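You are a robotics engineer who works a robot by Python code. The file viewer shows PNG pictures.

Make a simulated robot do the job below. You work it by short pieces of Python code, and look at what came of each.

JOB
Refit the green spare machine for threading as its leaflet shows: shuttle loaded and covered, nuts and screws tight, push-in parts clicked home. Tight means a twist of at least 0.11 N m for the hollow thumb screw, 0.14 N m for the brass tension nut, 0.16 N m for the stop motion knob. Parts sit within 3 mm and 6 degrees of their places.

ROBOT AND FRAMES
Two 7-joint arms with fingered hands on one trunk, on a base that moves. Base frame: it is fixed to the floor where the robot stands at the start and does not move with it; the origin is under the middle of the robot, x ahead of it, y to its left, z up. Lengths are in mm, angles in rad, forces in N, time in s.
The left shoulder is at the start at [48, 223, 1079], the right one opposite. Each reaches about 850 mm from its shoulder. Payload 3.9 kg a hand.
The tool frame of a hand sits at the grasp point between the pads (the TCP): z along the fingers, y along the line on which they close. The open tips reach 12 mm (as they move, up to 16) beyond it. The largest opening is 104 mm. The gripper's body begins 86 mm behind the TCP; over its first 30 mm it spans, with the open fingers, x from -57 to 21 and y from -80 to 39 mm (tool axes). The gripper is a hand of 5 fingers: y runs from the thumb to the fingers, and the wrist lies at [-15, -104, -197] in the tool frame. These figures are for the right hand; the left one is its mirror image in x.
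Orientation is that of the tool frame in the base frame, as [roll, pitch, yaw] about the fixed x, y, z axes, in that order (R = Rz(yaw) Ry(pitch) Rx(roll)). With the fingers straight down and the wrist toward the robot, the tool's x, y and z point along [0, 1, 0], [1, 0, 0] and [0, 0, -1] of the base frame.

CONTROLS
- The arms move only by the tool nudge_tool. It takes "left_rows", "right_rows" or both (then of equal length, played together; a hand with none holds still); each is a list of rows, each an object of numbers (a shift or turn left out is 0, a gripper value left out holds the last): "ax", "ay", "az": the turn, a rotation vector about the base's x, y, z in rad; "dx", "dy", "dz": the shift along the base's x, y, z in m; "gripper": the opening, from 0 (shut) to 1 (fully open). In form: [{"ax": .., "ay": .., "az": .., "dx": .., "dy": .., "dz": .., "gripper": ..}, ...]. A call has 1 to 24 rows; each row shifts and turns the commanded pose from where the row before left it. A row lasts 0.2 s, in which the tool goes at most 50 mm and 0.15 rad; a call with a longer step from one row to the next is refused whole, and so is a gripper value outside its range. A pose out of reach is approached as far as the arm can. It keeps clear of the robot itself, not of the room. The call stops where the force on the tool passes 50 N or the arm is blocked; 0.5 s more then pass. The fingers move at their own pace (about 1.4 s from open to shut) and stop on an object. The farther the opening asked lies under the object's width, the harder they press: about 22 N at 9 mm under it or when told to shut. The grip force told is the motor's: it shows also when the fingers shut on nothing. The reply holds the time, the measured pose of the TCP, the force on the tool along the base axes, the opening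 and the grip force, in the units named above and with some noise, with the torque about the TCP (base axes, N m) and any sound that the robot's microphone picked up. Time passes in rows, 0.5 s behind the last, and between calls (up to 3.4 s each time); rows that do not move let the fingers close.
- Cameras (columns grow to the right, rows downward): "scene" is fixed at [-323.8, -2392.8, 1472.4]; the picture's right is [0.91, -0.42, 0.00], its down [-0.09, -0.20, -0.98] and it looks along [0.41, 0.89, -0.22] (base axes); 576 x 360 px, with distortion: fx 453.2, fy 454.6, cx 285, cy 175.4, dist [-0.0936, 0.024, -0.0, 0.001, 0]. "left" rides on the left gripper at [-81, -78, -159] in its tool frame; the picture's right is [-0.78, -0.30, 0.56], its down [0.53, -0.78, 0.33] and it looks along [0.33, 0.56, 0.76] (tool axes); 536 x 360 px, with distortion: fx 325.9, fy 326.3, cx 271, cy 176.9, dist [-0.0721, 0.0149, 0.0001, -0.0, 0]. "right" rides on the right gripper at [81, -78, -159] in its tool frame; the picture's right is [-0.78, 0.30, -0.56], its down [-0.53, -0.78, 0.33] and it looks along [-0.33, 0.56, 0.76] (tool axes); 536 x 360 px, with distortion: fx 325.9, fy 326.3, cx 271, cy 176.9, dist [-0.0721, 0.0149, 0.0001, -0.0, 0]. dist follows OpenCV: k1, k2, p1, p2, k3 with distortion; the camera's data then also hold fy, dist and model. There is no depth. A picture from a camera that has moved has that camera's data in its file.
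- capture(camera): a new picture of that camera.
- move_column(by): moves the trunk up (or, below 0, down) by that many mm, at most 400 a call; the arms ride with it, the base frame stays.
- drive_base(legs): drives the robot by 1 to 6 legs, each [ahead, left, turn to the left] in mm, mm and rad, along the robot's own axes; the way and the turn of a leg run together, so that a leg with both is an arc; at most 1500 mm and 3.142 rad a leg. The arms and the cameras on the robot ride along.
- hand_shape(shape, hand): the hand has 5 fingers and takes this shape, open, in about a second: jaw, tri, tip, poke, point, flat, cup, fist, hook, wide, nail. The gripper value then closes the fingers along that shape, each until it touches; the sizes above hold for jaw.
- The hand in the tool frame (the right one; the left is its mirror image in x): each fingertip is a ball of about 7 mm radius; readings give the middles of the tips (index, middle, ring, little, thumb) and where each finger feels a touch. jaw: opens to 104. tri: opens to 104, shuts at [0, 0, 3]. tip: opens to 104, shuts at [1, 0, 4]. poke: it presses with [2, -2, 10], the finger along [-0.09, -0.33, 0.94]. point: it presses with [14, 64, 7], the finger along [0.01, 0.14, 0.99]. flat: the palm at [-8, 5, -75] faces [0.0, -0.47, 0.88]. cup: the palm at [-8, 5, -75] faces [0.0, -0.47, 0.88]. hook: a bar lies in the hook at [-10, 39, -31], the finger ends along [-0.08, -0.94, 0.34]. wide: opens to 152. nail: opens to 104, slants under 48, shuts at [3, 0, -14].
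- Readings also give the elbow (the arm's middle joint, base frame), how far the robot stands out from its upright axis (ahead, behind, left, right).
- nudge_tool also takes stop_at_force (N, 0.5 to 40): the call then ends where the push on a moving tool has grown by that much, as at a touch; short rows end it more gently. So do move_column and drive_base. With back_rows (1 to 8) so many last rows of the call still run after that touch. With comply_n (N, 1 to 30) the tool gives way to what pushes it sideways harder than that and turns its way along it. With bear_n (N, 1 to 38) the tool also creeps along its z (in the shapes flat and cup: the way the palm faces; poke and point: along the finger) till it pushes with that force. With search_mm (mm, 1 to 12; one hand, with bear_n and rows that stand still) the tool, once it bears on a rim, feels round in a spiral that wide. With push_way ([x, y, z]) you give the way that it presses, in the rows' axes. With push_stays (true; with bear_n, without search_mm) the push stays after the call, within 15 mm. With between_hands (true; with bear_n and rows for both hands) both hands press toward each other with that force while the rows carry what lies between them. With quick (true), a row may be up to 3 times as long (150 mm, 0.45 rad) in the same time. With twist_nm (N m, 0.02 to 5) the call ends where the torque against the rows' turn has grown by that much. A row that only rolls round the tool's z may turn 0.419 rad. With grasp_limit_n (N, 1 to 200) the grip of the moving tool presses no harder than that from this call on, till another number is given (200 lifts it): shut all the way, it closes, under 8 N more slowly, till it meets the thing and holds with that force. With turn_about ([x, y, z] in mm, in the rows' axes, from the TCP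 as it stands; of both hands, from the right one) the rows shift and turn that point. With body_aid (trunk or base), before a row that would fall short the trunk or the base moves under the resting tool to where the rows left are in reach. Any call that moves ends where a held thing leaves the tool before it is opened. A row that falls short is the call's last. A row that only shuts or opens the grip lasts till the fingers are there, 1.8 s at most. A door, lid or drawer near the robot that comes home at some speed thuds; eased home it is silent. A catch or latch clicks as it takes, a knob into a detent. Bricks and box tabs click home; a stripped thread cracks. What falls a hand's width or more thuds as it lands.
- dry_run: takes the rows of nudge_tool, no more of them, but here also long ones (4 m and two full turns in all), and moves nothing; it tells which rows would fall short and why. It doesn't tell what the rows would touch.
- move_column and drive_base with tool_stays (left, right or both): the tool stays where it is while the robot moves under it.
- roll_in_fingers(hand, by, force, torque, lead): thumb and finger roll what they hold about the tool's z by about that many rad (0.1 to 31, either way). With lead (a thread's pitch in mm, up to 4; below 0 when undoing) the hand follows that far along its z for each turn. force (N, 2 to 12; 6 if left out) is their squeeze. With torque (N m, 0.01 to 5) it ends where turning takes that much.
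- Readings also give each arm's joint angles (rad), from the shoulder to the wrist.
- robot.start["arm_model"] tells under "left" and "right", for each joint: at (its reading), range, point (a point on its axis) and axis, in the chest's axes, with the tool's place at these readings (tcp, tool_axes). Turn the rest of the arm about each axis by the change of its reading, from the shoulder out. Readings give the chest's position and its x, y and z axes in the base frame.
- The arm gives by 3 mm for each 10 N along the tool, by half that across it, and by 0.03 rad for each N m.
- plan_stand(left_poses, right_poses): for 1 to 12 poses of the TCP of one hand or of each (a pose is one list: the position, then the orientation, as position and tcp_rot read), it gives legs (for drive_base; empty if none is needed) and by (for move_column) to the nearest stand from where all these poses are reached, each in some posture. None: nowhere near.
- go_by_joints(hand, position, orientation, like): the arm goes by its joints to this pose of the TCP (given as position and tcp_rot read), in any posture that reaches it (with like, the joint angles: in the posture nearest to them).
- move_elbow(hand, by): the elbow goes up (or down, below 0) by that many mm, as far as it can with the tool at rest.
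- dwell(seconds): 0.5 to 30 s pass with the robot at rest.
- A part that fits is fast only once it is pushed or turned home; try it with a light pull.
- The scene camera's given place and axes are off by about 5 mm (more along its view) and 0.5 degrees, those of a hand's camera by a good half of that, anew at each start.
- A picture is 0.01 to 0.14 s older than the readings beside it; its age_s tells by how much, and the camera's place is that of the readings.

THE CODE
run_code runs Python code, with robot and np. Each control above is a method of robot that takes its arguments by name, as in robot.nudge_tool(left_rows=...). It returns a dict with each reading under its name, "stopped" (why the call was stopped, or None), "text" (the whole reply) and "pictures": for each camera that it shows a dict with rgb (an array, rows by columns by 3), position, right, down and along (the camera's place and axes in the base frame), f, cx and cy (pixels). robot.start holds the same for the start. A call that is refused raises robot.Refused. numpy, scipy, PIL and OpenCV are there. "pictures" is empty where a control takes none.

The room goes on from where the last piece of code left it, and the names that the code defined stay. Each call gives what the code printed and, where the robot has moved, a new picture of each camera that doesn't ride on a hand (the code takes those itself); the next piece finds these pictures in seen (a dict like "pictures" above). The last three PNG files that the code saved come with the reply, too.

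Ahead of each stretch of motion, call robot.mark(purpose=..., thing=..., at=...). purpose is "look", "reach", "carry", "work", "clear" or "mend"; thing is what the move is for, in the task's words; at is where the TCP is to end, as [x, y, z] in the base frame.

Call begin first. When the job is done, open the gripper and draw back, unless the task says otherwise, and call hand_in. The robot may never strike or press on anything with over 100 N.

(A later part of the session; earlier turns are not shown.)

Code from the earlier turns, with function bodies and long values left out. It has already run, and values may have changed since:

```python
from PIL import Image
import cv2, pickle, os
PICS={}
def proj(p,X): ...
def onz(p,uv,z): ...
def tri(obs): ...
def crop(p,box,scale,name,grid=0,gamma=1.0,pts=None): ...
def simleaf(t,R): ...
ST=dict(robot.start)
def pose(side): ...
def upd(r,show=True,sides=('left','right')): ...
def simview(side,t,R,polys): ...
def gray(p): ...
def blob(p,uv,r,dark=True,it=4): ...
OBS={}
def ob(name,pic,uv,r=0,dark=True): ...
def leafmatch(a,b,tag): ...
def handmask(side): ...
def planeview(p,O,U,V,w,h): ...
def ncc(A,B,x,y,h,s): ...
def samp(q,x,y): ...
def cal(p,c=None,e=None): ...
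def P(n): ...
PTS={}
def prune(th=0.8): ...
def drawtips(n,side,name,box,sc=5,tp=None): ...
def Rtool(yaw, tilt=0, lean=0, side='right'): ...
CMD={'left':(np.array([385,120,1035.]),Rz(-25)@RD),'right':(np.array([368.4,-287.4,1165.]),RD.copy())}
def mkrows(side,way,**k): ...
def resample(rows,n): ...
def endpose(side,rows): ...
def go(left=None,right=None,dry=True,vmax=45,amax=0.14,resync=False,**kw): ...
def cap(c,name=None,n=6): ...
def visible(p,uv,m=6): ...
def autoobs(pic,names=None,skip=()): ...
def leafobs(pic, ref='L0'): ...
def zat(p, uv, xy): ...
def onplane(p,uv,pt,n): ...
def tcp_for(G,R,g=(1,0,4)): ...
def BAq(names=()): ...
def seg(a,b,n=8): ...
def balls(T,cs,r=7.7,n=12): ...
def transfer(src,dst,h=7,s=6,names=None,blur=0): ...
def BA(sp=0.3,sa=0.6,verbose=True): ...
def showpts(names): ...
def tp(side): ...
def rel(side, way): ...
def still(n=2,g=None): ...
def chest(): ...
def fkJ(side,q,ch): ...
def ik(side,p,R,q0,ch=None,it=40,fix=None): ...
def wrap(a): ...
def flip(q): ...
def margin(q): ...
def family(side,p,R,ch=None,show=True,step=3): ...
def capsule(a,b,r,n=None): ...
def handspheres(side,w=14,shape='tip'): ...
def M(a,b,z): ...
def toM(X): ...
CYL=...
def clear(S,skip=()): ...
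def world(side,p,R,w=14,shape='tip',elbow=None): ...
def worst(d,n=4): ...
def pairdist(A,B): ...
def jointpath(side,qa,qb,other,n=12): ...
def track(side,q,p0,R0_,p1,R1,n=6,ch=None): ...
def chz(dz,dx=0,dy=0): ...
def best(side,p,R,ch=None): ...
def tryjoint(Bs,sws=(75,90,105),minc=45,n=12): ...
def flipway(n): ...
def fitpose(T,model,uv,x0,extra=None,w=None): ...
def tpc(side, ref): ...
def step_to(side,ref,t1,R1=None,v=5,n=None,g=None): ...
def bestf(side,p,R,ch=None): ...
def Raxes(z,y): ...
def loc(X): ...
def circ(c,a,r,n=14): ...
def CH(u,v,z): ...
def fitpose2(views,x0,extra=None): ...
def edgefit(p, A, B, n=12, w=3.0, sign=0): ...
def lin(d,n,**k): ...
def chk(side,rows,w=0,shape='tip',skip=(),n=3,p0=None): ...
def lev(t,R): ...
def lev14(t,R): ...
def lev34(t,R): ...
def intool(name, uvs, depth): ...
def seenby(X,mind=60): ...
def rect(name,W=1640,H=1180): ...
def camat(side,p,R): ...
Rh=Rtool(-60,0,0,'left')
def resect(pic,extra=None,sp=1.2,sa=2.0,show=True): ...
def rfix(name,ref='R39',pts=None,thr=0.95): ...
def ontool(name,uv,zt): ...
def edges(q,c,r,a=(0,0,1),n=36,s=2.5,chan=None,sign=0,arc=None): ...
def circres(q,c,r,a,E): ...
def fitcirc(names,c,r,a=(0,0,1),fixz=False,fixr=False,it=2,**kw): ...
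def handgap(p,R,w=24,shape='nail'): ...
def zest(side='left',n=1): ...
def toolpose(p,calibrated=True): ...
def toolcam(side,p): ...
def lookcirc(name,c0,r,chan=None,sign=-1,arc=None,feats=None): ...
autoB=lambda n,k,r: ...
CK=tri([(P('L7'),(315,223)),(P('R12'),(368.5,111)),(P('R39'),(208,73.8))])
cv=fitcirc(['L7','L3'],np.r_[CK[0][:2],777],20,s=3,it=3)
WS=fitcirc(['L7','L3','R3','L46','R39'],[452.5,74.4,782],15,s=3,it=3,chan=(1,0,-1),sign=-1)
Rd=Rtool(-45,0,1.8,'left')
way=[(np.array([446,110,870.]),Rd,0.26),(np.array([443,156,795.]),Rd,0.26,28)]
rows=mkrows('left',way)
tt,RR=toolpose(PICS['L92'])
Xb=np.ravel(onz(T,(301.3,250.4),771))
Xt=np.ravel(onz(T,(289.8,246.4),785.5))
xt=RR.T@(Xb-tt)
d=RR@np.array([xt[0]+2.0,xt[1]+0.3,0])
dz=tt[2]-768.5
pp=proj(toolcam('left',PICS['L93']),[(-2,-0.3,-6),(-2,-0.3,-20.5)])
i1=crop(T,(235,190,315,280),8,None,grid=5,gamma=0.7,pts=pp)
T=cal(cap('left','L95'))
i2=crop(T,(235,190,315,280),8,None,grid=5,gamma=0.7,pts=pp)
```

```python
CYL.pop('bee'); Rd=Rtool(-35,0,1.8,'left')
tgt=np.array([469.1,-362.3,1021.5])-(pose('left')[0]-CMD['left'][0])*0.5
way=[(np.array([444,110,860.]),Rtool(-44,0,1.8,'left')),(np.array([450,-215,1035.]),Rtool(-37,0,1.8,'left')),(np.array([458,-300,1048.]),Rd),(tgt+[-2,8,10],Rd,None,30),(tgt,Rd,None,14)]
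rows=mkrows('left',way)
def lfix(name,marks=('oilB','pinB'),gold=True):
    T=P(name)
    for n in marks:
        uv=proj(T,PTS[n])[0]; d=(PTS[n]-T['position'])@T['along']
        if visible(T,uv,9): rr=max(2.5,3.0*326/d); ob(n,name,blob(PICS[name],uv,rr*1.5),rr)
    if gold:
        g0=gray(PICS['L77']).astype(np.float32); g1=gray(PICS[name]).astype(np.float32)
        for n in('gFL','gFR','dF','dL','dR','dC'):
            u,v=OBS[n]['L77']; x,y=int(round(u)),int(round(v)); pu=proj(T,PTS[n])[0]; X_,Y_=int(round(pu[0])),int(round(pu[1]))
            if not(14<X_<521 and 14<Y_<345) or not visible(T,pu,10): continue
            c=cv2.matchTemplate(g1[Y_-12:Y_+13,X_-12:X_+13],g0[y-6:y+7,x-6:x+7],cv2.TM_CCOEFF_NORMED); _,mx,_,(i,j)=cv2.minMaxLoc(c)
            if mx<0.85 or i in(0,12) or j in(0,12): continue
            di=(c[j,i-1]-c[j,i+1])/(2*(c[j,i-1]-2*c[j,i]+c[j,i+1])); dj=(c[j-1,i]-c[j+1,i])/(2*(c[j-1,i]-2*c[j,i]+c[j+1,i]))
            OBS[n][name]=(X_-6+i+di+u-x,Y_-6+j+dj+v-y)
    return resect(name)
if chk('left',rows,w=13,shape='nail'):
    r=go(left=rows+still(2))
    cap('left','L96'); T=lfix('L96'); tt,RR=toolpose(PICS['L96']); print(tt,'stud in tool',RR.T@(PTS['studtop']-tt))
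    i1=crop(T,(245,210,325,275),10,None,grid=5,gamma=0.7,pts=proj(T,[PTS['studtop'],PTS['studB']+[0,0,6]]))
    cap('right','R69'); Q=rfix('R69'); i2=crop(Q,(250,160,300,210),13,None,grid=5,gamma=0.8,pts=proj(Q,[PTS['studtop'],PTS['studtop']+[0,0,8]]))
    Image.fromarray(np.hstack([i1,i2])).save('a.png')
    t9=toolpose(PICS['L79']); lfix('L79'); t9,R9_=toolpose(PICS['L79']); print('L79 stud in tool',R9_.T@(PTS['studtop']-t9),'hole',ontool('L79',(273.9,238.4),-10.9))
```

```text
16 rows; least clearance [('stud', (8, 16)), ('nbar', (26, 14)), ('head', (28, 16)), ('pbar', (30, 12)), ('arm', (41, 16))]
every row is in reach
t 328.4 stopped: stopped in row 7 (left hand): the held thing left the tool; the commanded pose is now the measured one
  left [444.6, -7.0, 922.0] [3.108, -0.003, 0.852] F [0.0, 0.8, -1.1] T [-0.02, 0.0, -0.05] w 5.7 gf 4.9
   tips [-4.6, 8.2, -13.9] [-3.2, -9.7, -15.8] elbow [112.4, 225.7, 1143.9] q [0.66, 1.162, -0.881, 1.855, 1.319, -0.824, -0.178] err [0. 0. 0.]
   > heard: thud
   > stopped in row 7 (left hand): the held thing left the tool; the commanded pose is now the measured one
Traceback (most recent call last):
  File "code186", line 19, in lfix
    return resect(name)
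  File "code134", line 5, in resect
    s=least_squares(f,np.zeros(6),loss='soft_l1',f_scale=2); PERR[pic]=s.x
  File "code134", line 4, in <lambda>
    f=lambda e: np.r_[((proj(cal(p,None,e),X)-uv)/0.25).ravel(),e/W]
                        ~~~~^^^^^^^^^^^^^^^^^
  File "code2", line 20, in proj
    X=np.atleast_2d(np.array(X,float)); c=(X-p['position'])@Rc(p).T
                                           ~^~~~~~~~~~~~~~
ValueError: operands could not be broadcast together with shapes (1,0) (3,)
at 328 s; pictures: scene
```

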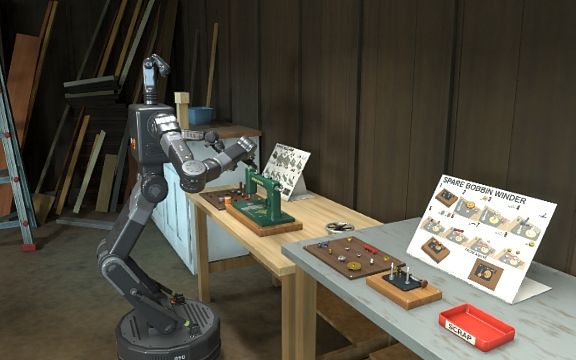

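```python
crop(cap('left','L97'),(0,0,536,360),2.4,'a.png',grid=40,gamma=0.8); crop(cap('right','R70'),(60,0,300,160),5,'b.png',grid=20,gamma=0.8); crop(cap('scene','S4'),(150,130,390,330),5,'c.png',gamma=0.8)
```

```text
at 328 s; pictures: a.png, b.png, c.png
```

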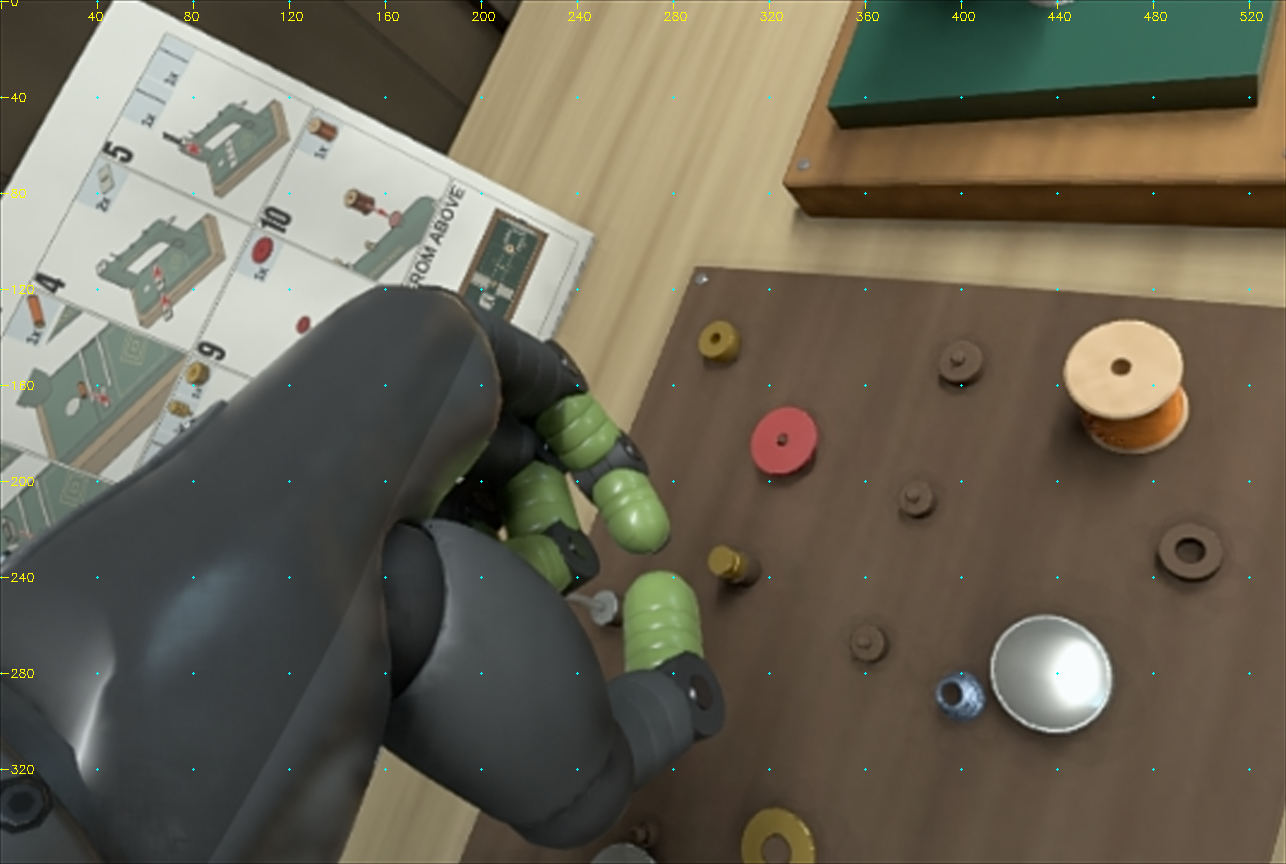

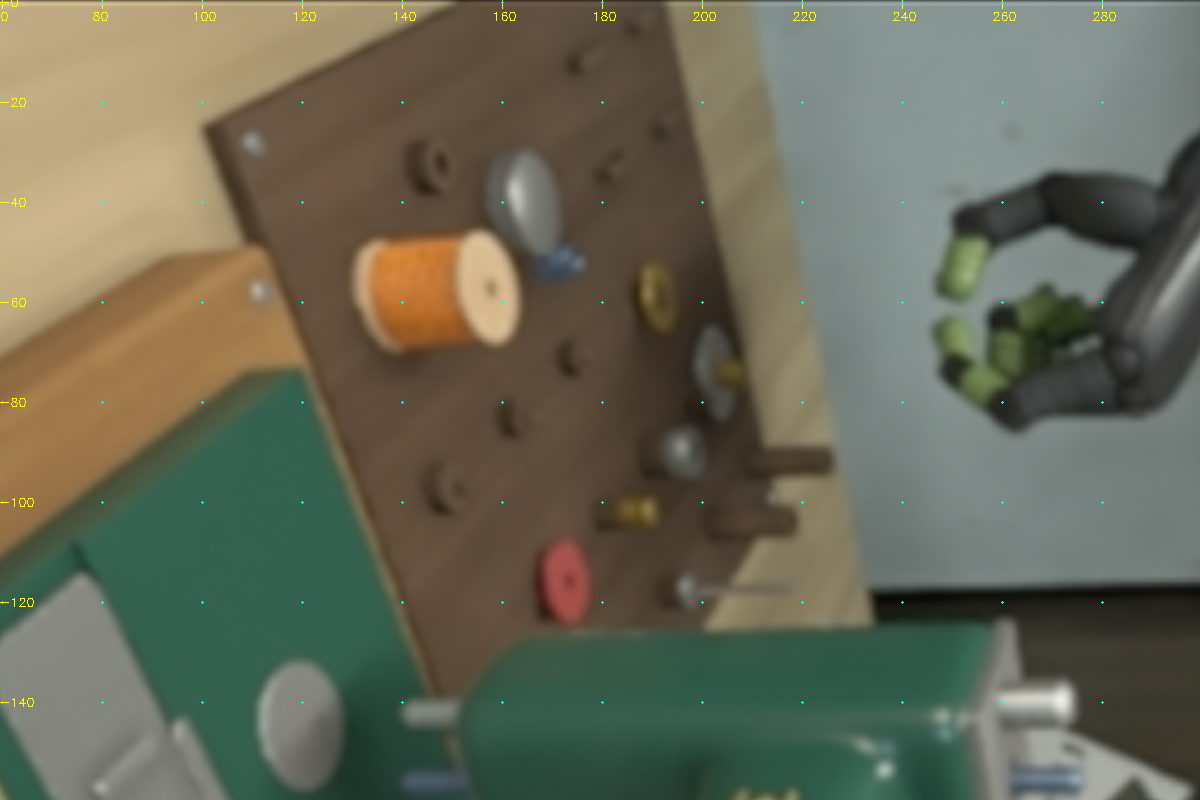

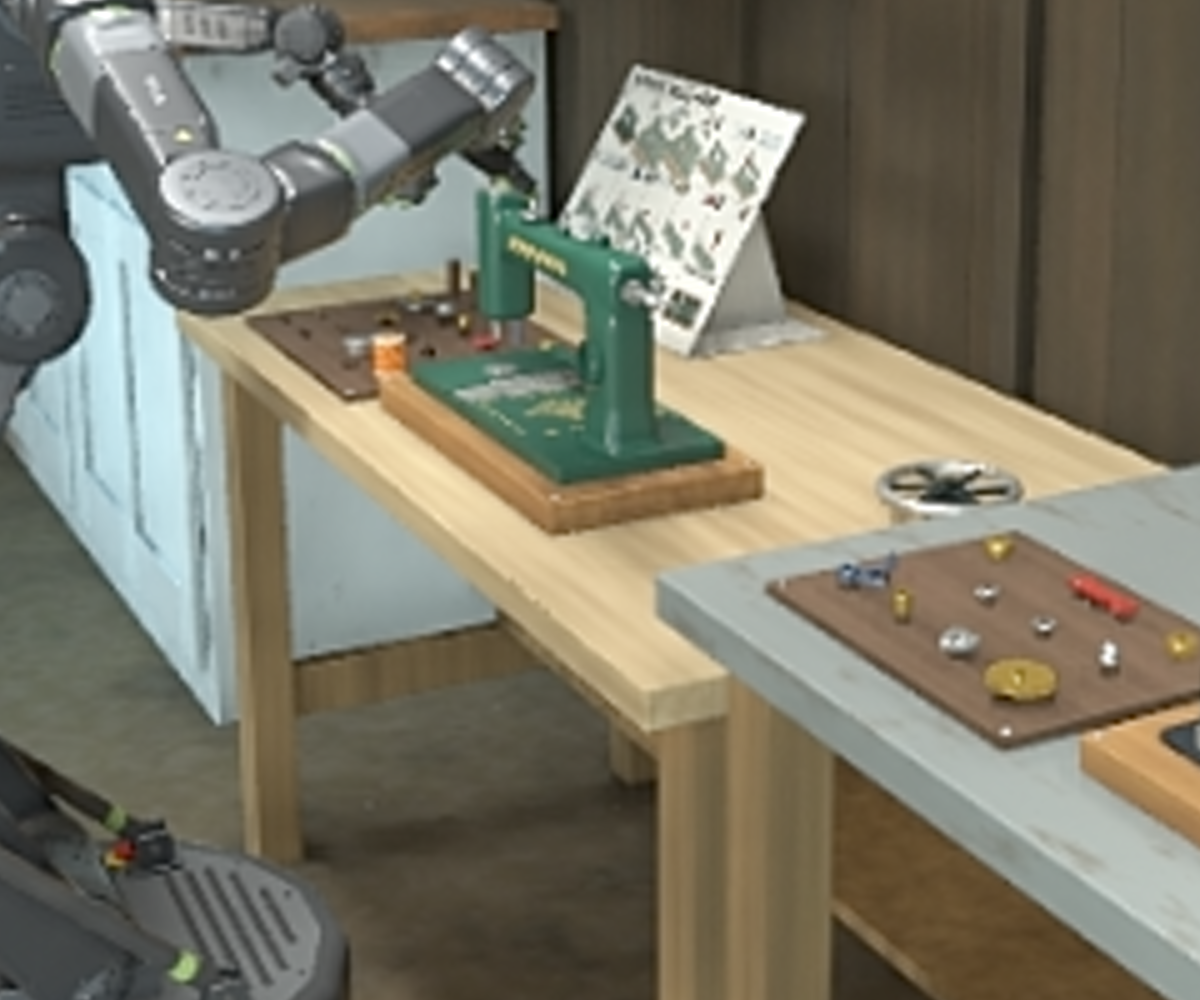

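```python
autoobs('L97',names=['rivFR','nut','felt','spool','disc1','disc2']); 
for n in('disc1','disc2'): OBS[n].pop('L97',None)
T=resect('L97'); Q=rfix('R70')
crop(T,(380,245,480,315),10,'a.png',grid=10,gamma=0.8)
Xt=np.ravel(onz(T,(396.2,288.6),785.5)); Xb=np.ravel(onz(T,(399.6,289.8),771)); print(Xt,Xb)
KN=fitcirc(['L97','L46','L45'],np.ravel(onz(T,(437.3,280.3),785)),22,s=3,it=3,sign=-1)
for k in('L97','L46','L45'): fitcirc([k],KN[:3],KN[3],s=3,it=2,sign=-1,fixz=True)
CYL['knob']=(KN[0],KN[1],KN[3],KN[2]+3)
for yaw in(-85,-70,-60,-50,-35):
    R=Rtool(yaw,0,0,'left'); p=np.r_[Xb[:2],784]; print(yaw,worst(clear(world('left',p,R,24,'tip'),('table',)),3),best('left',p,R)[:2])
```

```text
L97 {'rivFR': [0.3, -0.5], 'nut': [-0.2, -0.5], 'felt': [0.2, -0.6], 'spool': [0.7, -0.3], 'disc1': [4.5, 8.0], 'disc2': [6.2, 7.3]}
L97 4 rms 0.14 [-0.12  0.14  0.61 -1.09  0.05 -0.85]
R70 11 rms 0.12 [-0.61  1.32 -0.13  0.04  0.22 -0.57]
[413.99  -6.37 785.5 ] [414.99  -6.15 771.  ]
circle [387.67 -26.2  783.32  18.89] rms px 0.48 {'L97': 36, 'L46': 36, 'L45': 36}
circle [387.73 -25.94 783.32  18.94] rms px 0.11 {'L97': 36}
circle [387.04 -25.82 783.32  19.12] rms px 0.12 {'L46': 36}
circle [387.78 -26.46 783.32  18.83] rms px 0.10 {'L45': 36}
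-85 [('knob', 2), ('washer', 37), ('oil', 48)] (90, 0.97)
-70 [('knob', 7), ('oil', 43), ('washer', 45)] (75, 1.05)
-60 [('knob', 11), ('oil', 44), ('washer', 50)] (75, 0.98)
-50 [('knob', 11), ('oil', 46), ('tscrew', 48)] (60, 0.91)
-35 [('knob', 6), ('washer', 43), ('tscrew', 44)] (60, 0.81)
at 328 s; pictures: a.png
```

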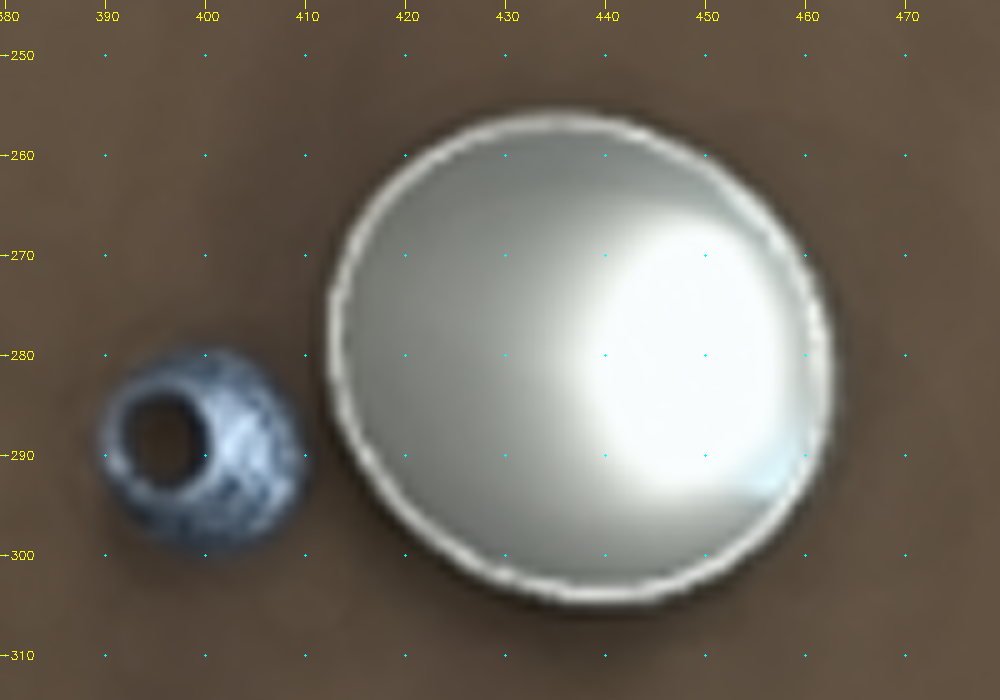

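```python
robot.mark(purpose='mend',thing='beehive spring',at=[415,-6,785])
r=upd(robot.hand_shape(shape='tip',hand='left'),sides=('left',)); CMD['left']=pose('left')
Rbe=Rtool(-55,0,0,'left')
rows=mkrows('left',rel('left',[(np.array([418,-6,850.]),Rbe,0.23,25),(np.array([415,-6,806.]),Rbe,0.23,15)]))
if chk('left',rows,w=24):
    r=go(left=rows+still(2),grasp_limit_n=200)
    T=cal(cap('left','L98')); autoobs('L98',names=['spool','rivNR']); T=resect('L98'); tt,RR=toolpose(PICS['L98']); print(tt,ST['left_fingertips'])
    crop(T,(255,200,335,290),9,'a.png',grid=5,gamma=0.7,pts=proj(T,[[414.5,-6.3,785.5],[414.5,-6.3,771]]))
    c=fitcirc(['L98'],KN[:3],KN[3],s=3,it=3,sign=-1,fixr=True)
```

```text
t 329.3 stopped: None
  left [444.8, -7.3, 921.7] [3.11, -0.003, 0.852] F [0.2, -0.1, 0.5] T [0.04, -0.03, -0.01] w 94.6 gf 0.0
7 rows; least clearance [('knob', (17, 7)), ('table', (21, 7)), ('oil', (58, 7)), ('washer', (58, 7)), ('tscrew', (61, 7))]
every row is in reach
t 331.7 stopped: None
  left [416.1, -4.5, 801.6] [3.139, 0.003, 0.611] F [-1.1, 0.4, -0.9] T [-0.03, 0.04, 0.0] w 21.6 gf 0.1
   tips [-0.4, 17.9, 3.9] [-1.3, -19.2, 2.8] elbow [108.1, 205.9, 1104.7] q [0.51, 1.045, -0.944, 1.616, 1.51, -0.714, -0.723] err [ 0.48  0.26 -1.99]
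   > left_mean force: [-0.04, -0.12, -0.18]
   > right_mean force: [0.1, 0.02, 0.07]
L98 {'spool': [-0.4, -1.8], 'rivNR': [1.0, -2.3]}
L98 2 rms 0.09 [ 0.67  0.24  1.96 -0.75 -0.61  0.48]
[415.57  -6.43 803.53] [[-0.4, 17.9, 3.9], [8.3, -4.2, -46.4], [24.4, -7.2, -56.1], [35.8, -7.9, -61.6], [-1.3, -19.2, 2.8]]
circle [388.77 -26.91 782.19  18.89] rms px 0.37 {'L98': 36}
at 332 s; pictures: scene, a.png
```

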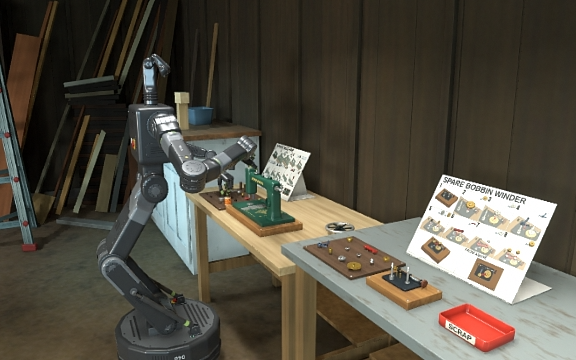

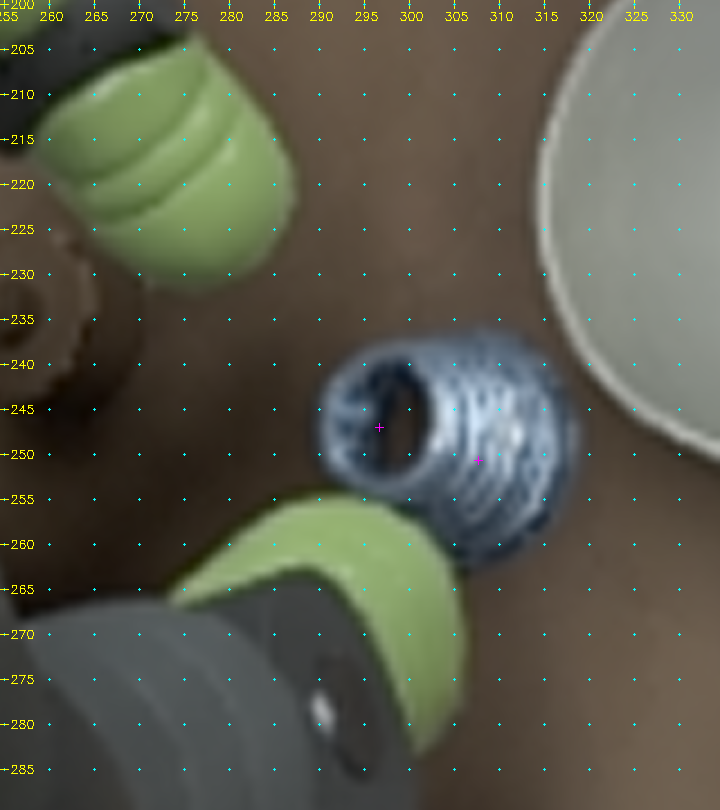

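```python
Xb=np.ravel(onz(T,(307.7,249.6),771)); Xt=np.ravel(onz(T,(297,246),785.5)); xt=RR.T@((Xb+Xt)/2-tt); print(Xb,Xt,xt)
d=RR@np.array([xt[0]+0.7,xt[1]+0.3,0])
r=go(left=lin(d+[0,0,-14],2)+lin([0,0,-9],9),stop_at_force=1.8)
T=cal(cap('left','L99')); pp=proj(toolcam('left',PICS['L99']),[(-0.7,-0.3,13),(-0.7,-0.3,-1.5),ST['left_fingertips'][0],ST['left_fingertips'][4]])
crop(T,(255,200,335,290),9,'a.png',grid=5,gamma=0.7,pts=pp); print(toolpose(PICS['L99'])[0])
```

```text
[414.64  -7.01 771.  ] [414.36  -6.96 785.5 ] [-1.09 -0.16 25.29]
t 334.6 stopped: stopped in row 11 (left hand): the force on the tool changed by as much as was asked; the commanded pose now lies on the row's line, as far along as the tool got
  left [415.9, -5.8, 783.2] [3.14, 0.003, 0.611] F [-0.3, -0.1, -0.2] T [-0.03, 0.02, -0.02] w 22.5 gf 0.0
   tips [-0.3, 19.1, 3.7] [0.6, -19.9, 3.8] elbow [109.0, 202.7, 1093.2] q [0.49, 1.011, -0.949, 1.562, 1.515, -0.693, -0.766] err [0. 0. 0.]
   > stopped in row 11 (left hand): the force on the tool changed by as much as was asked; the commanded pose now lies on the row's line, as far along as the tool got
[415.39  -8.05 783.76]
at 335 s; pictures: scene, a.png
```

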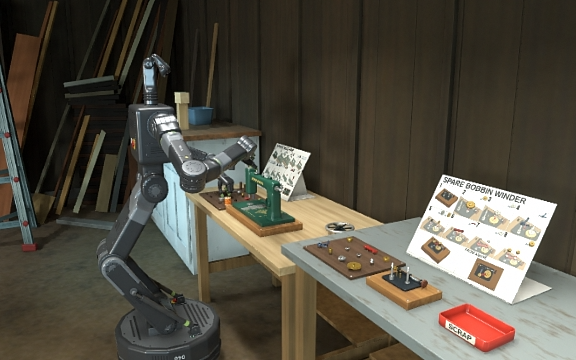

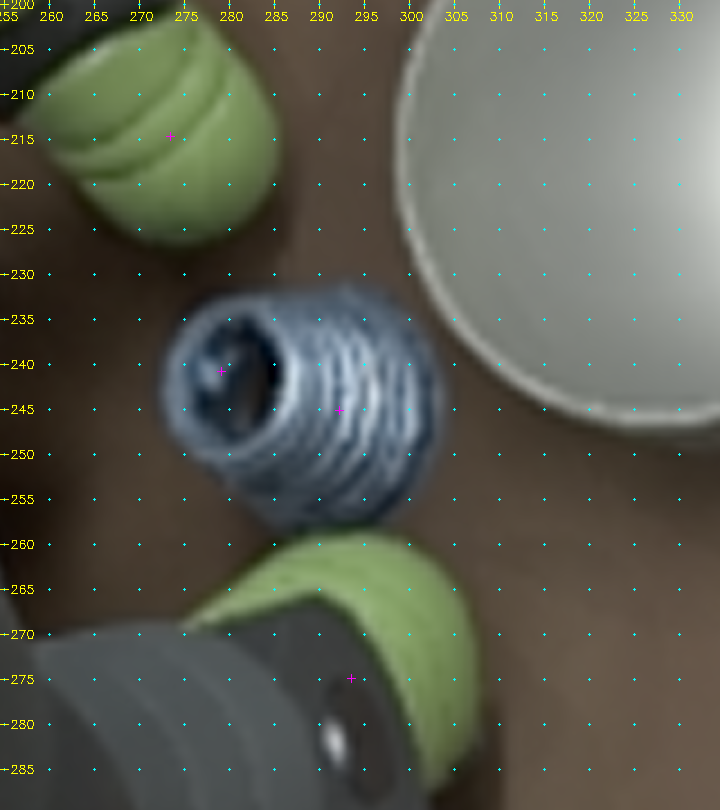

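```python
r=go(left=still(2,0.05),grasp_limit_n=5)
T=cal(cap('left','L100',n=2)); i1=crop(T,(260,210,320,275),9,None,grid=5,gamma=0.7,pts=pp[:2])
robot.mark(purpose='carry',thing='beehive spring',at=[469,-364,1008])
r=go(left=lin([0,0,8],2)+still(4))
T=cal(cap('left','L101')); i2=crop(T,(260,210,320,275),9,None,grid=5,gamma=0.7,pts=pp[:2])
Image.fromarray(np.hstack([i1,i2])).save('a.png')
```

```text
t 336.6 stopped: None
  left [415.4, -5.7, 783.1] [3.139, 0.003, 0.611] F [0.1, -0.7, 1.3] T [-0.05, -0.01, 0.0] w 8.2 gf 5.2
   tips [-1.4, 9.4, 3.8] [0.5, -13.4, 3.3] elbow [110.1, 203.8, 1093.5] q [0.489, 1.012, -0.948, 1.564, 1.515, -0.689, -0.768] err [-0.5  0.1 -0.1]
   > left_mean force: [-0.04, -0.01, 0.63]
   > left_touch: [[-1.0, 5.0, 5.7], -, -, -, [-1.0, -7.4, 3.5]]
   > right_mean force: [-0.07, -0.05, 0.0]
t 338.1 stopped: None
  left [415.2, -4.4, 789.9] [3.14, 0.003, 0.611] F [0.0, -0.3, -0.9] T [0.0, 0.02, 0.0] w 6.6 gf 4.0
   tips [-0.4, 9.4, 4.3] [0.5, -13.4, 3.3] elbow [108.3, 203.0, 1097.8] q [0.494, 1.025, -0.944, 1.581, 1.513, -0.7, -0.752] err [-0.7  1.4 -1.3]
   > left_mean force: [0.22, 0.25, 0.04]
   > left_touch: [[0.0, 4.5, 5.8], -, -, -, [-1.9, -8.4, 5.5]]
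   > right_mean force: [-0.37, -0.23, 0.09]
at 338 s; pictures: scene, a.png
```

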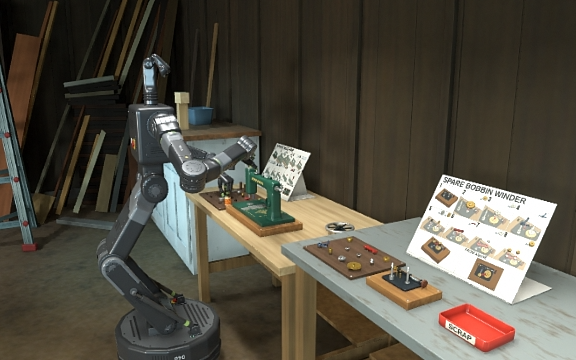

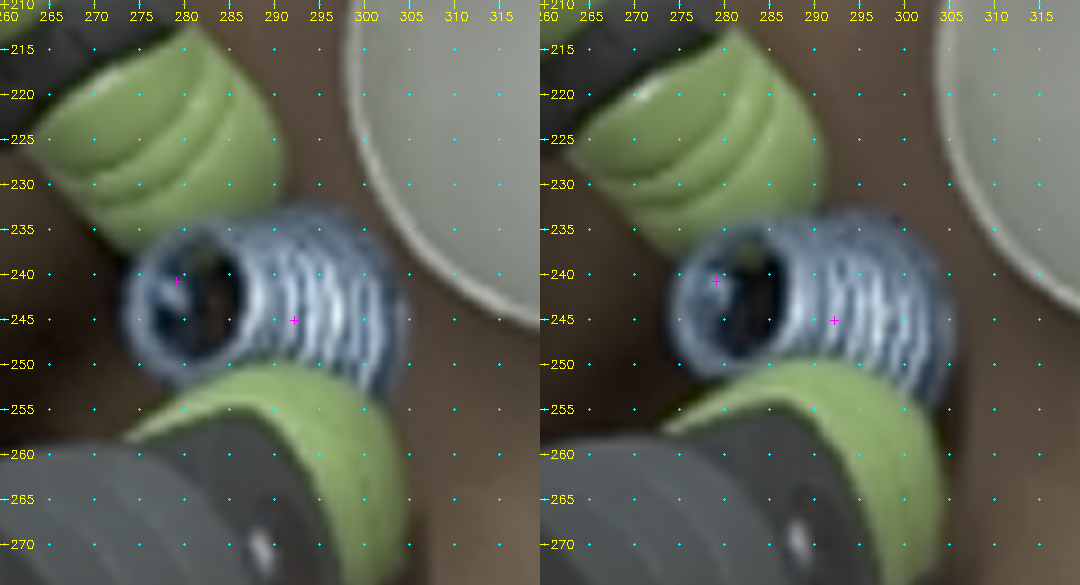

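```python
def shift(a,b,x,y,h=8):
    m=ncc(gray(PICS[a]).astype(np.float32),gray(PICS[b]).astype(np.float32),x,y,h,6); return None if m is None else (round(float(m[0]-x),2),round(float(m[1]-y),2),round(float(m[2]),3))
r=upd(robot.dwell(seconds=2),sides=('left',)); cap('left','L102')
print(shift('L100','L101',284,242),shift('L101','L102',284,242),shift('L101','L102',295,242),'thumb',shift('L101','L102',289,268),shift('L100','L101',289,268))
```

```text
t 340.1 stopped: None
  left [415.2, -4.5, 789.9] [3.139, 0.003, 0.611] F [0.1, 0.3, 0.9] T [-0.04, -0.01, 0.01] w 6.6 gf 4.2
(0.35, -0.16, 0.9) (0.01, -0.01, 0.998) (0.01, -0.02, 0.999) thumb (0.04, -0.04, 1.0) (-0.01, -0.42, 0.963)
at 340 s; pictures: scene
```

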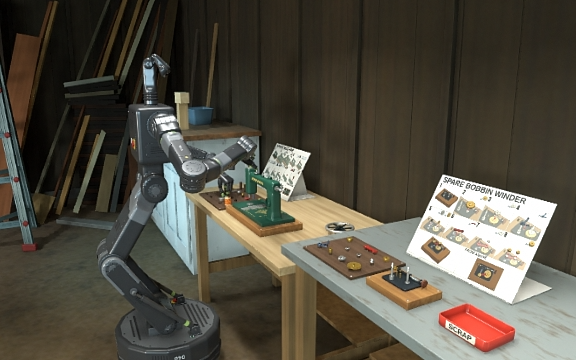

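```python
p,R=CMD['left']
way=[(p+[1,-2,10],R,None,5),(np.array([425,-30,822.]),R,None,12),(np.array([445,-150,850.]),Rtool(-50,0,0,'left'),None,20),(np.array([449,-175,862.]),Rtool(-49,0,0,'left'),None,12)]
rows=mkrows('left',way)
if chk('left',rows,w=8):
    r=go(left=rows+still(1))
    T=cal(cap('left','L103',n=3)); print(shift('L102','L103',284,242),shift('L102','L103',289,268))
    Image.fromarray(np.hstack([crop(P(k),(260,210,320,275),9,None,grid=5,gamma=0.7,pts=pp[:2]) for k in('L102','L103')])).save('a.png')
```

```text
16 rows; least clearance [('knob', (10, 1)), ('table', (12, 1)), ('spool', (27, 11)), ('head', (51, 16)), ('oil', (51, 1))]
every row is in reach
t 344.6 stopped: None
  left [449.4, -174.6, 862.0] [-3.135, -0.002, 0.713] F [-0.2, 0.2, 0.5] T [0.0, 0.02, -0.01] w 7.0 gf 2.7
   tips [-0.5, 9.8, 3.5] [-1.7, -13.9, 3.3] elbow [184.7, 134.2, 1055.9] q [0.682, 0.712, -0.99, 1.784, 0.932, -0.976, 0.0] err [0.4 0.4 0. ]
   > left_touch: [[-0.8, 5.6, 5.1], -, -, -, [-0.8, -8.3, 5.2]]
(1.26, 0.29, 0.761) (0.85, -0.04, 0.968)
at 345 s; pictures: scene, a.png
```

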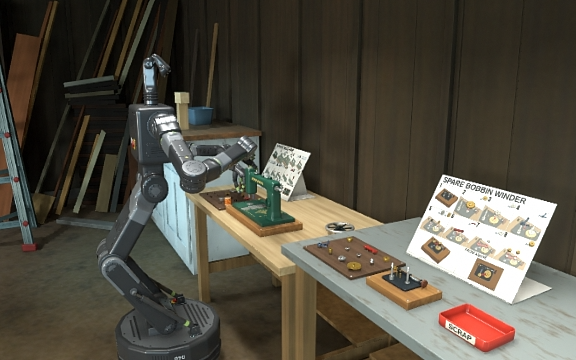

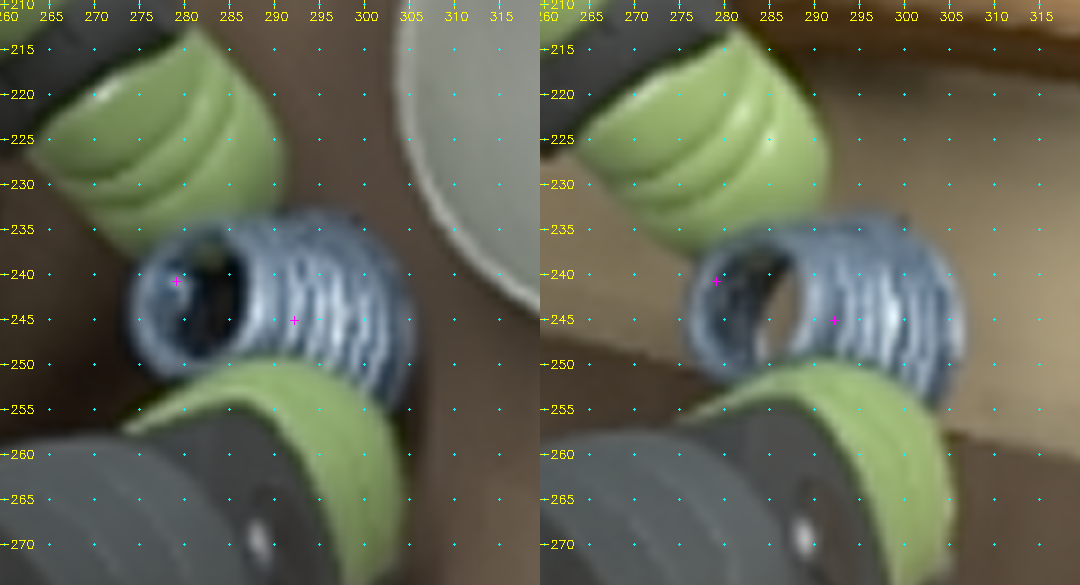

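```python
p,R=CMD['left']; gb=ontool('L103',(294.5,246.5),15.0); print(gb)
Rk=Rtool(-45,0,0,'left')
tgt=PTS['studtop']+[0,0,9]-Rk@gb-[0.3,-0.8,0.5]
way=[(p+[0,-2,12],R,None,12),(np.array([452,-205,1000.]),Rtool(-47,0,0,'left'),None,21),(np.array([455,-245,1050.]),Rk,None,22),(np.array([464,-335,1058.]),Rk,None,23),(tgt,Rk,None,11)]
rows=mkrows('left',way)
if chk('left',rows,w=8):
    r=go(left=rows+still(2))
    cap('left','L104'); 
    if not r['stopped']: T=lfix('L104')
    T=P('L104'); tt,RR=toolpose(PICS['L104']); print(tt,'stud in tool',RR.T@(PTS['studtop']-tt))
    i1=crop(T,(265,220,345,285),10,None,grid=5,gamma=0.7,pts=proj(T,[PTS['studtop'],PTS['studB']+[0,0,6]]))
    cap('right','R71'); Q=rfix('R71'); i2=crop(Q,(250,160,300,210),13,None,grid=5,gamma=0.8,pts=proj(Q,[PTS['studtop'],PTS['studtop']+[0,0,8]]))
    Image.fromarray(np.hstack([i1,i2])).save('a.png')
```

```text
[-0.9  -1.01 15.  ]
19 rows; least clearance [('stud', (12, 19)), ('nbar', (18, 14)), ('pbar', (18, 14)), ('head', (25, 10)), ('arm', (48, 19))]
every row is in reach
t 349.3 stopped: None
  left [469.7, -364.2, 1042.3] [-3.137, -0.008, 0.782] F [0.1, -0.4, -0.4] T [0.01, -0.01, 0.04] w 7.4 gf 4.2
   tips [-0.1, 10.1, 5.5] [-0.3, -13.9, 2.8] elbow [307.4, -20.9, 1122.8] q [1.126, 0.204, -1.045, 1.693, 0.853, -1.433, 0.44] err [-0.11  0.04 -3.19]
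   > left_mean force: [0.1, -0.13, -0.11]
   > left_touch: [[-1.0, 3.9, 6.0], -, -, -, [-0.8, -8.8, 5.0]]
   > right_mean force: [-0.23, 0.22, 0.37]
L104 7 rms 0.50 [ 0.25  0.26 -0.03 -1.18 -1.37 -4.44]
[ 469.12 -363.78 1044.64] stud in tool [-1.21  0.69 22.64]
R71 12 rms 0.11 [ 0.44 -0.38 -0.49 -0.74 -0.17 -0.92]
at 349 s; pictures: scene, a.png
```

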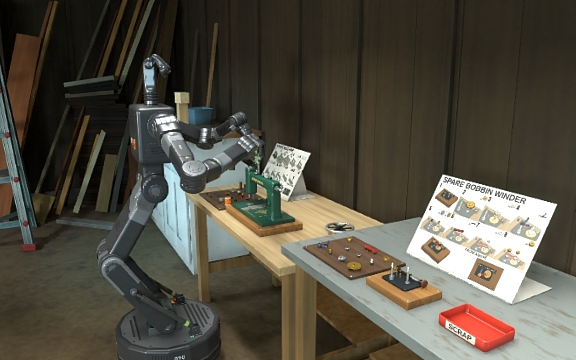

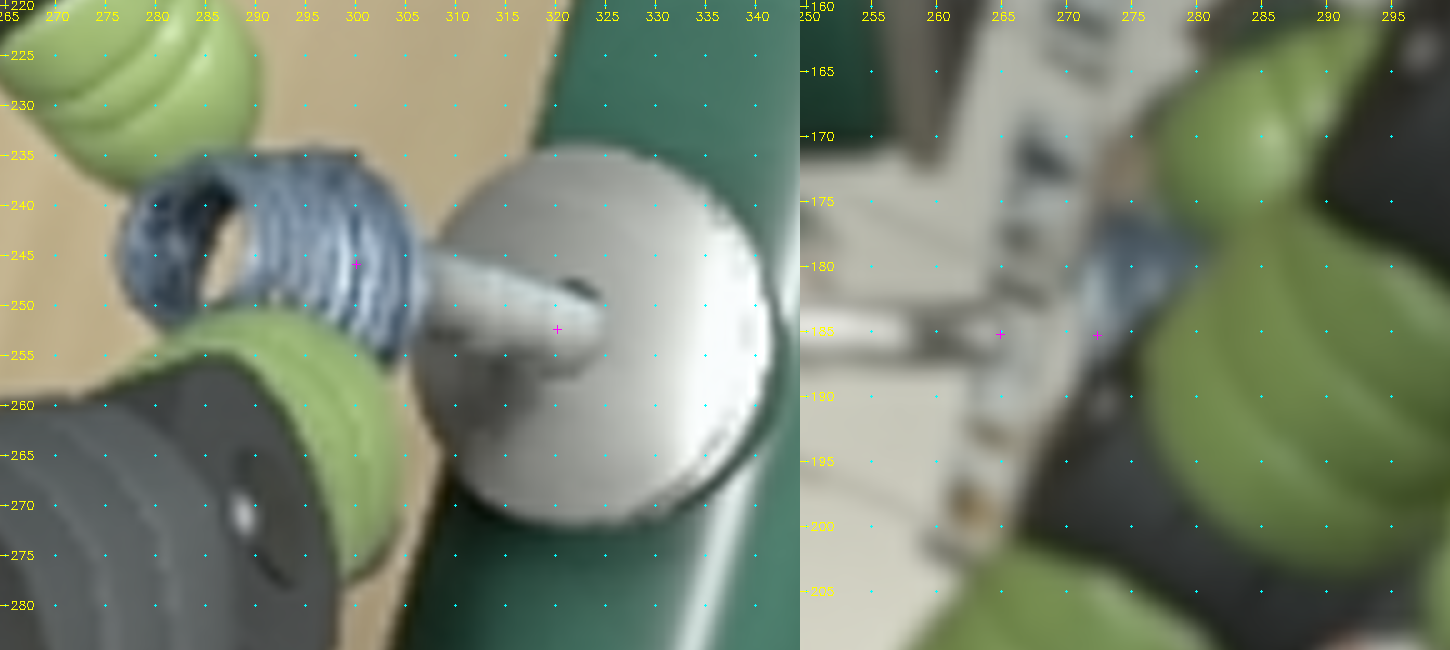

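```python
d=RR@np.array([-0.2,2.1,0])
rows=lin(d+[0,0,-5],2)+lin([0,0,-10],5)+lin([0,0,-19],5)
chk('left',rows,w=22,skip=('stud',))
r=go(left=rows,stop_at_force=2.2)
T=cal(cap('left','L105',n=3)); i1=crop(T,(255,210,335,280),10,None,grid=5,gamma=0.7)
cap('right','R72',n=3); Q=rfix('R72'); i2=crop(Q,(225,160,279,214),13,None,grid=5,gamma=0.8)
Image.fromarray(np.hstack([i1,i2[:700]])).save('a.png')
```

```text
12 rows; least clearance [('head', (14, 12)), ('arm', (14, 12)), ('nbar', (31, 12)), ('pbar', (42, 11)), ('pillar', (130, 12))]
every row is in reach
t 353.0 stopped: None
  left [470.8, -365.1, 1010.6] [-3.137, -0.008, 0.782] F [1.0, -1.0, 0.0] T [0.01, 0.03, 0.0] w 5.0 gf 1.8
   tips [-0.8, 9.5, 3.7] [0.8, -13.3, 2.9] elbow [302.1, -15.8, 1104.6] q [1.07, 0.211, -1.077, 1.681, 0.805, -1.377, 0.431] err [-0.35  0.76 -0.88]
   > left_touch: [[0.1, 4.0, 6.7], -, -, -, [0.1, -6.5, 4.6]]
R72 10 rms 0.24 [ 0.31 -0.35 -0.78 -0.62  0.52 -0.87]
at 353 s; pictures: scene, a.png
```

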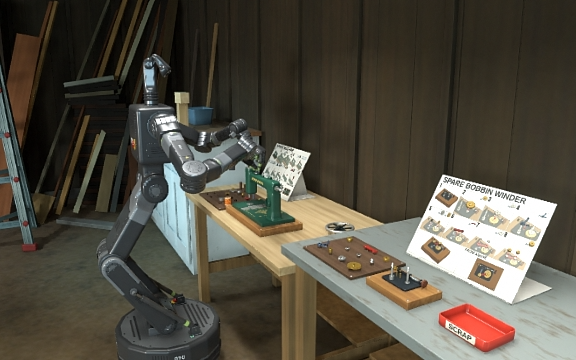

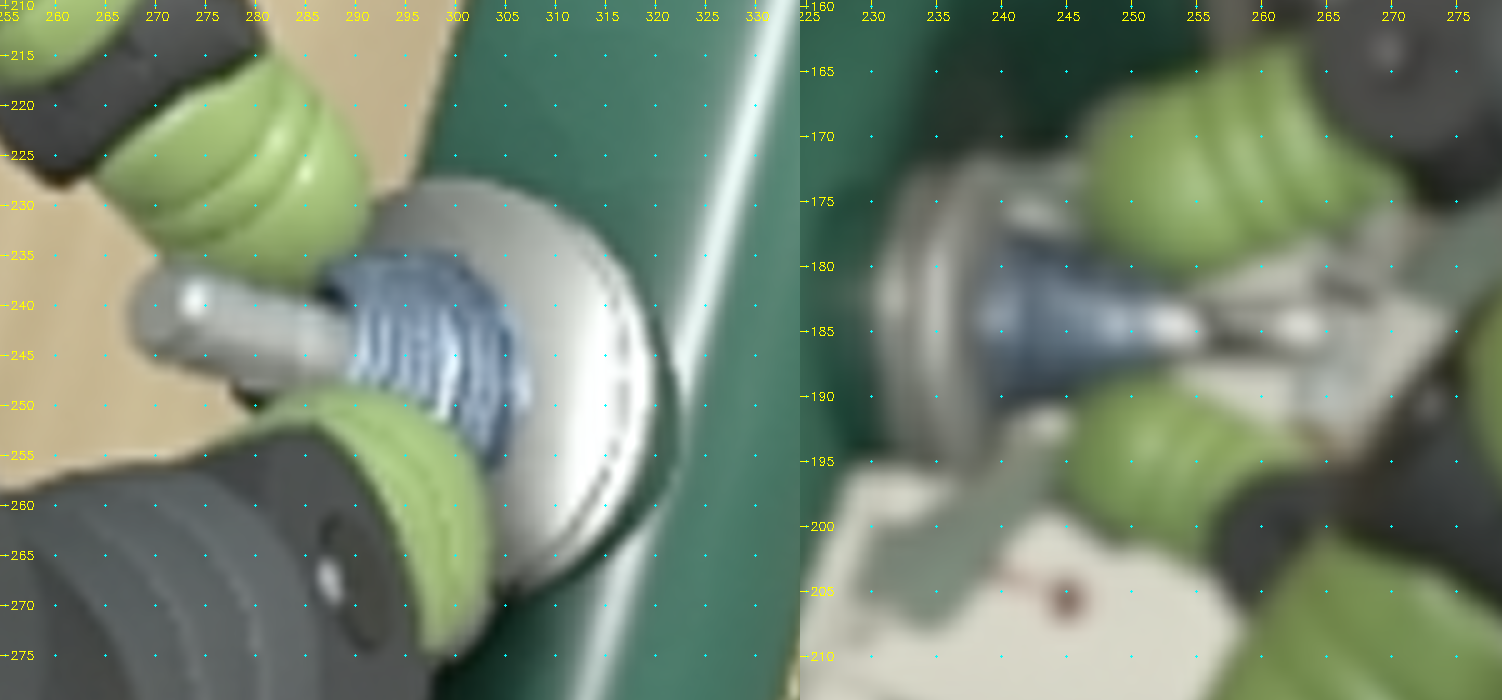

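```python
robot.mark(purpose='clear',thing='beehive spring',at=[470,-360,1055])
r=go(left=still(1,0.30)+lin([0,0,35],1),grasp_limit_n=200)
cap('right','R73',n=3); Q=rfix('R73'); i2=crop(Q,(225,160,279,214),10,None,grid=5,gamma=0.8)
X,e=tri([(P(k),uv) for k,uv in OBS['tscrew'].items()])[:2]; print(X,e)
TS=fitcirc(['L46','L92','L7','R3','R4b'],X,10,s=2,it=3,sign=-1,arc=None)
CYL['tscrew']=(X[0],X[1],10.5,795)
robot.mark(purpose='reach',thing='hollow thumb screw',at=[514,42,793])
p,R=CMD['left']
way=[(p+[0,40,14],Rtool(-48,0,0,'left'),0.3),(np.array([480,-220,1045.]),Rtool(-55,0,0,'left'),0.3),(np.array([510,25,870.]),Rh,0.3),(np.r_[X[:2],816],Rh,0.3,25)]
rows=mkrows('left',way)
if chk('left',rows,w=31):
    r=go(left=rows+still(2))
    T=cal(cap('left','L106')); tt,RR=toolpose(PICS['L106']); print(tt)
    i1=crop(T,(255,200,345,290),8,None,grid=5,gamma=0.7,pts=proj(T,[X]))
    Image.fromarray(i1).save('a.png'); Image.fromarray(i2).save('b.png')
    ims=[]
    for k in('L92','R4b','R39','L46'):
        q=P(k); u,v=proj(q,X-[0,0,8])[0].astype(int); h=int(22*326/((X-q['position'])@q['along']))
        ims.append(cv2.resize(crop(q,(u-h,v-h,u+h,v+h),220/h,None,gamma=0.6,grid=10,pts=proj(q,np.vstack([circ(TS[:3],(0,0,1),TS[3]),[np.r_[TS[:2],771]]]))),(440,440)))
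    Image.fromarray(np.hstack(ims)).save('c.png')
```

```text
t 355.1 stopped: None
  left [470.0, -364.1, 1045.9] [-3.135, -0.006, 0.782] F [-0.1, 0.1, 0.1] T [0.02, 0.01, 0.02] w 28.4 gf 0.1
   tips [0.8, 23.3, 5.9] [-0.2, -24.1, 3.3] elbow [310.9, -19.9, 1120.1] q [1.126, 0.201, -1.038, 1.696, 0.85, -1.443, 0.442] err [-1.15  1.76 -0.58]
R73 11 rms 0.11 [ 0.41 -0.26 -0.56 -0.51  0.43 -0.8 ]
[514.36  41.9  796.3 ] [0.44, 0.43, 1.01, 0.28, 0.05, 0.31, 0.83, 0.37]
circle [514.73  41.99 795.51  10.9 ] rms px 0.43 {'L46': 36, 'L92': 36, 'L7': 36, 'R3': 33, 'R4b': 32}
14 rows; least clearance [('tscrew', (13, 14)), ('pin', (14, 14)), ('pbar', (22, 3)), ('nbar', (23, 2)), ('head', (30, 3))]
every row is in reach
t 359.0 stopped: None
  left [512.9, 42.8, 814.7] [-3.136, -0.005, 0.527] F [-0.6, -0.3, -0.6] T [0.03, 0.01, -0.01] w 28.5 gf 0.1
   tips [0.8, 23.3, 5.9] [-0.2, -24.1, 3.3] elbow [179.7, 152.4, 1077.5] q [0.684, 0.777, -0.735, 1.087, 1.574, -1.065, -1.141] err [-1.46  0.9  -1.3 ]
   > left_mean force: [0.01, 0.05, -0.14]
   > right_mean force: [0.03, -0.05, 0.11]
[513.67  41.37 815.42]
at 359 s; pictures: scene, a.png, b.png, c.png
```

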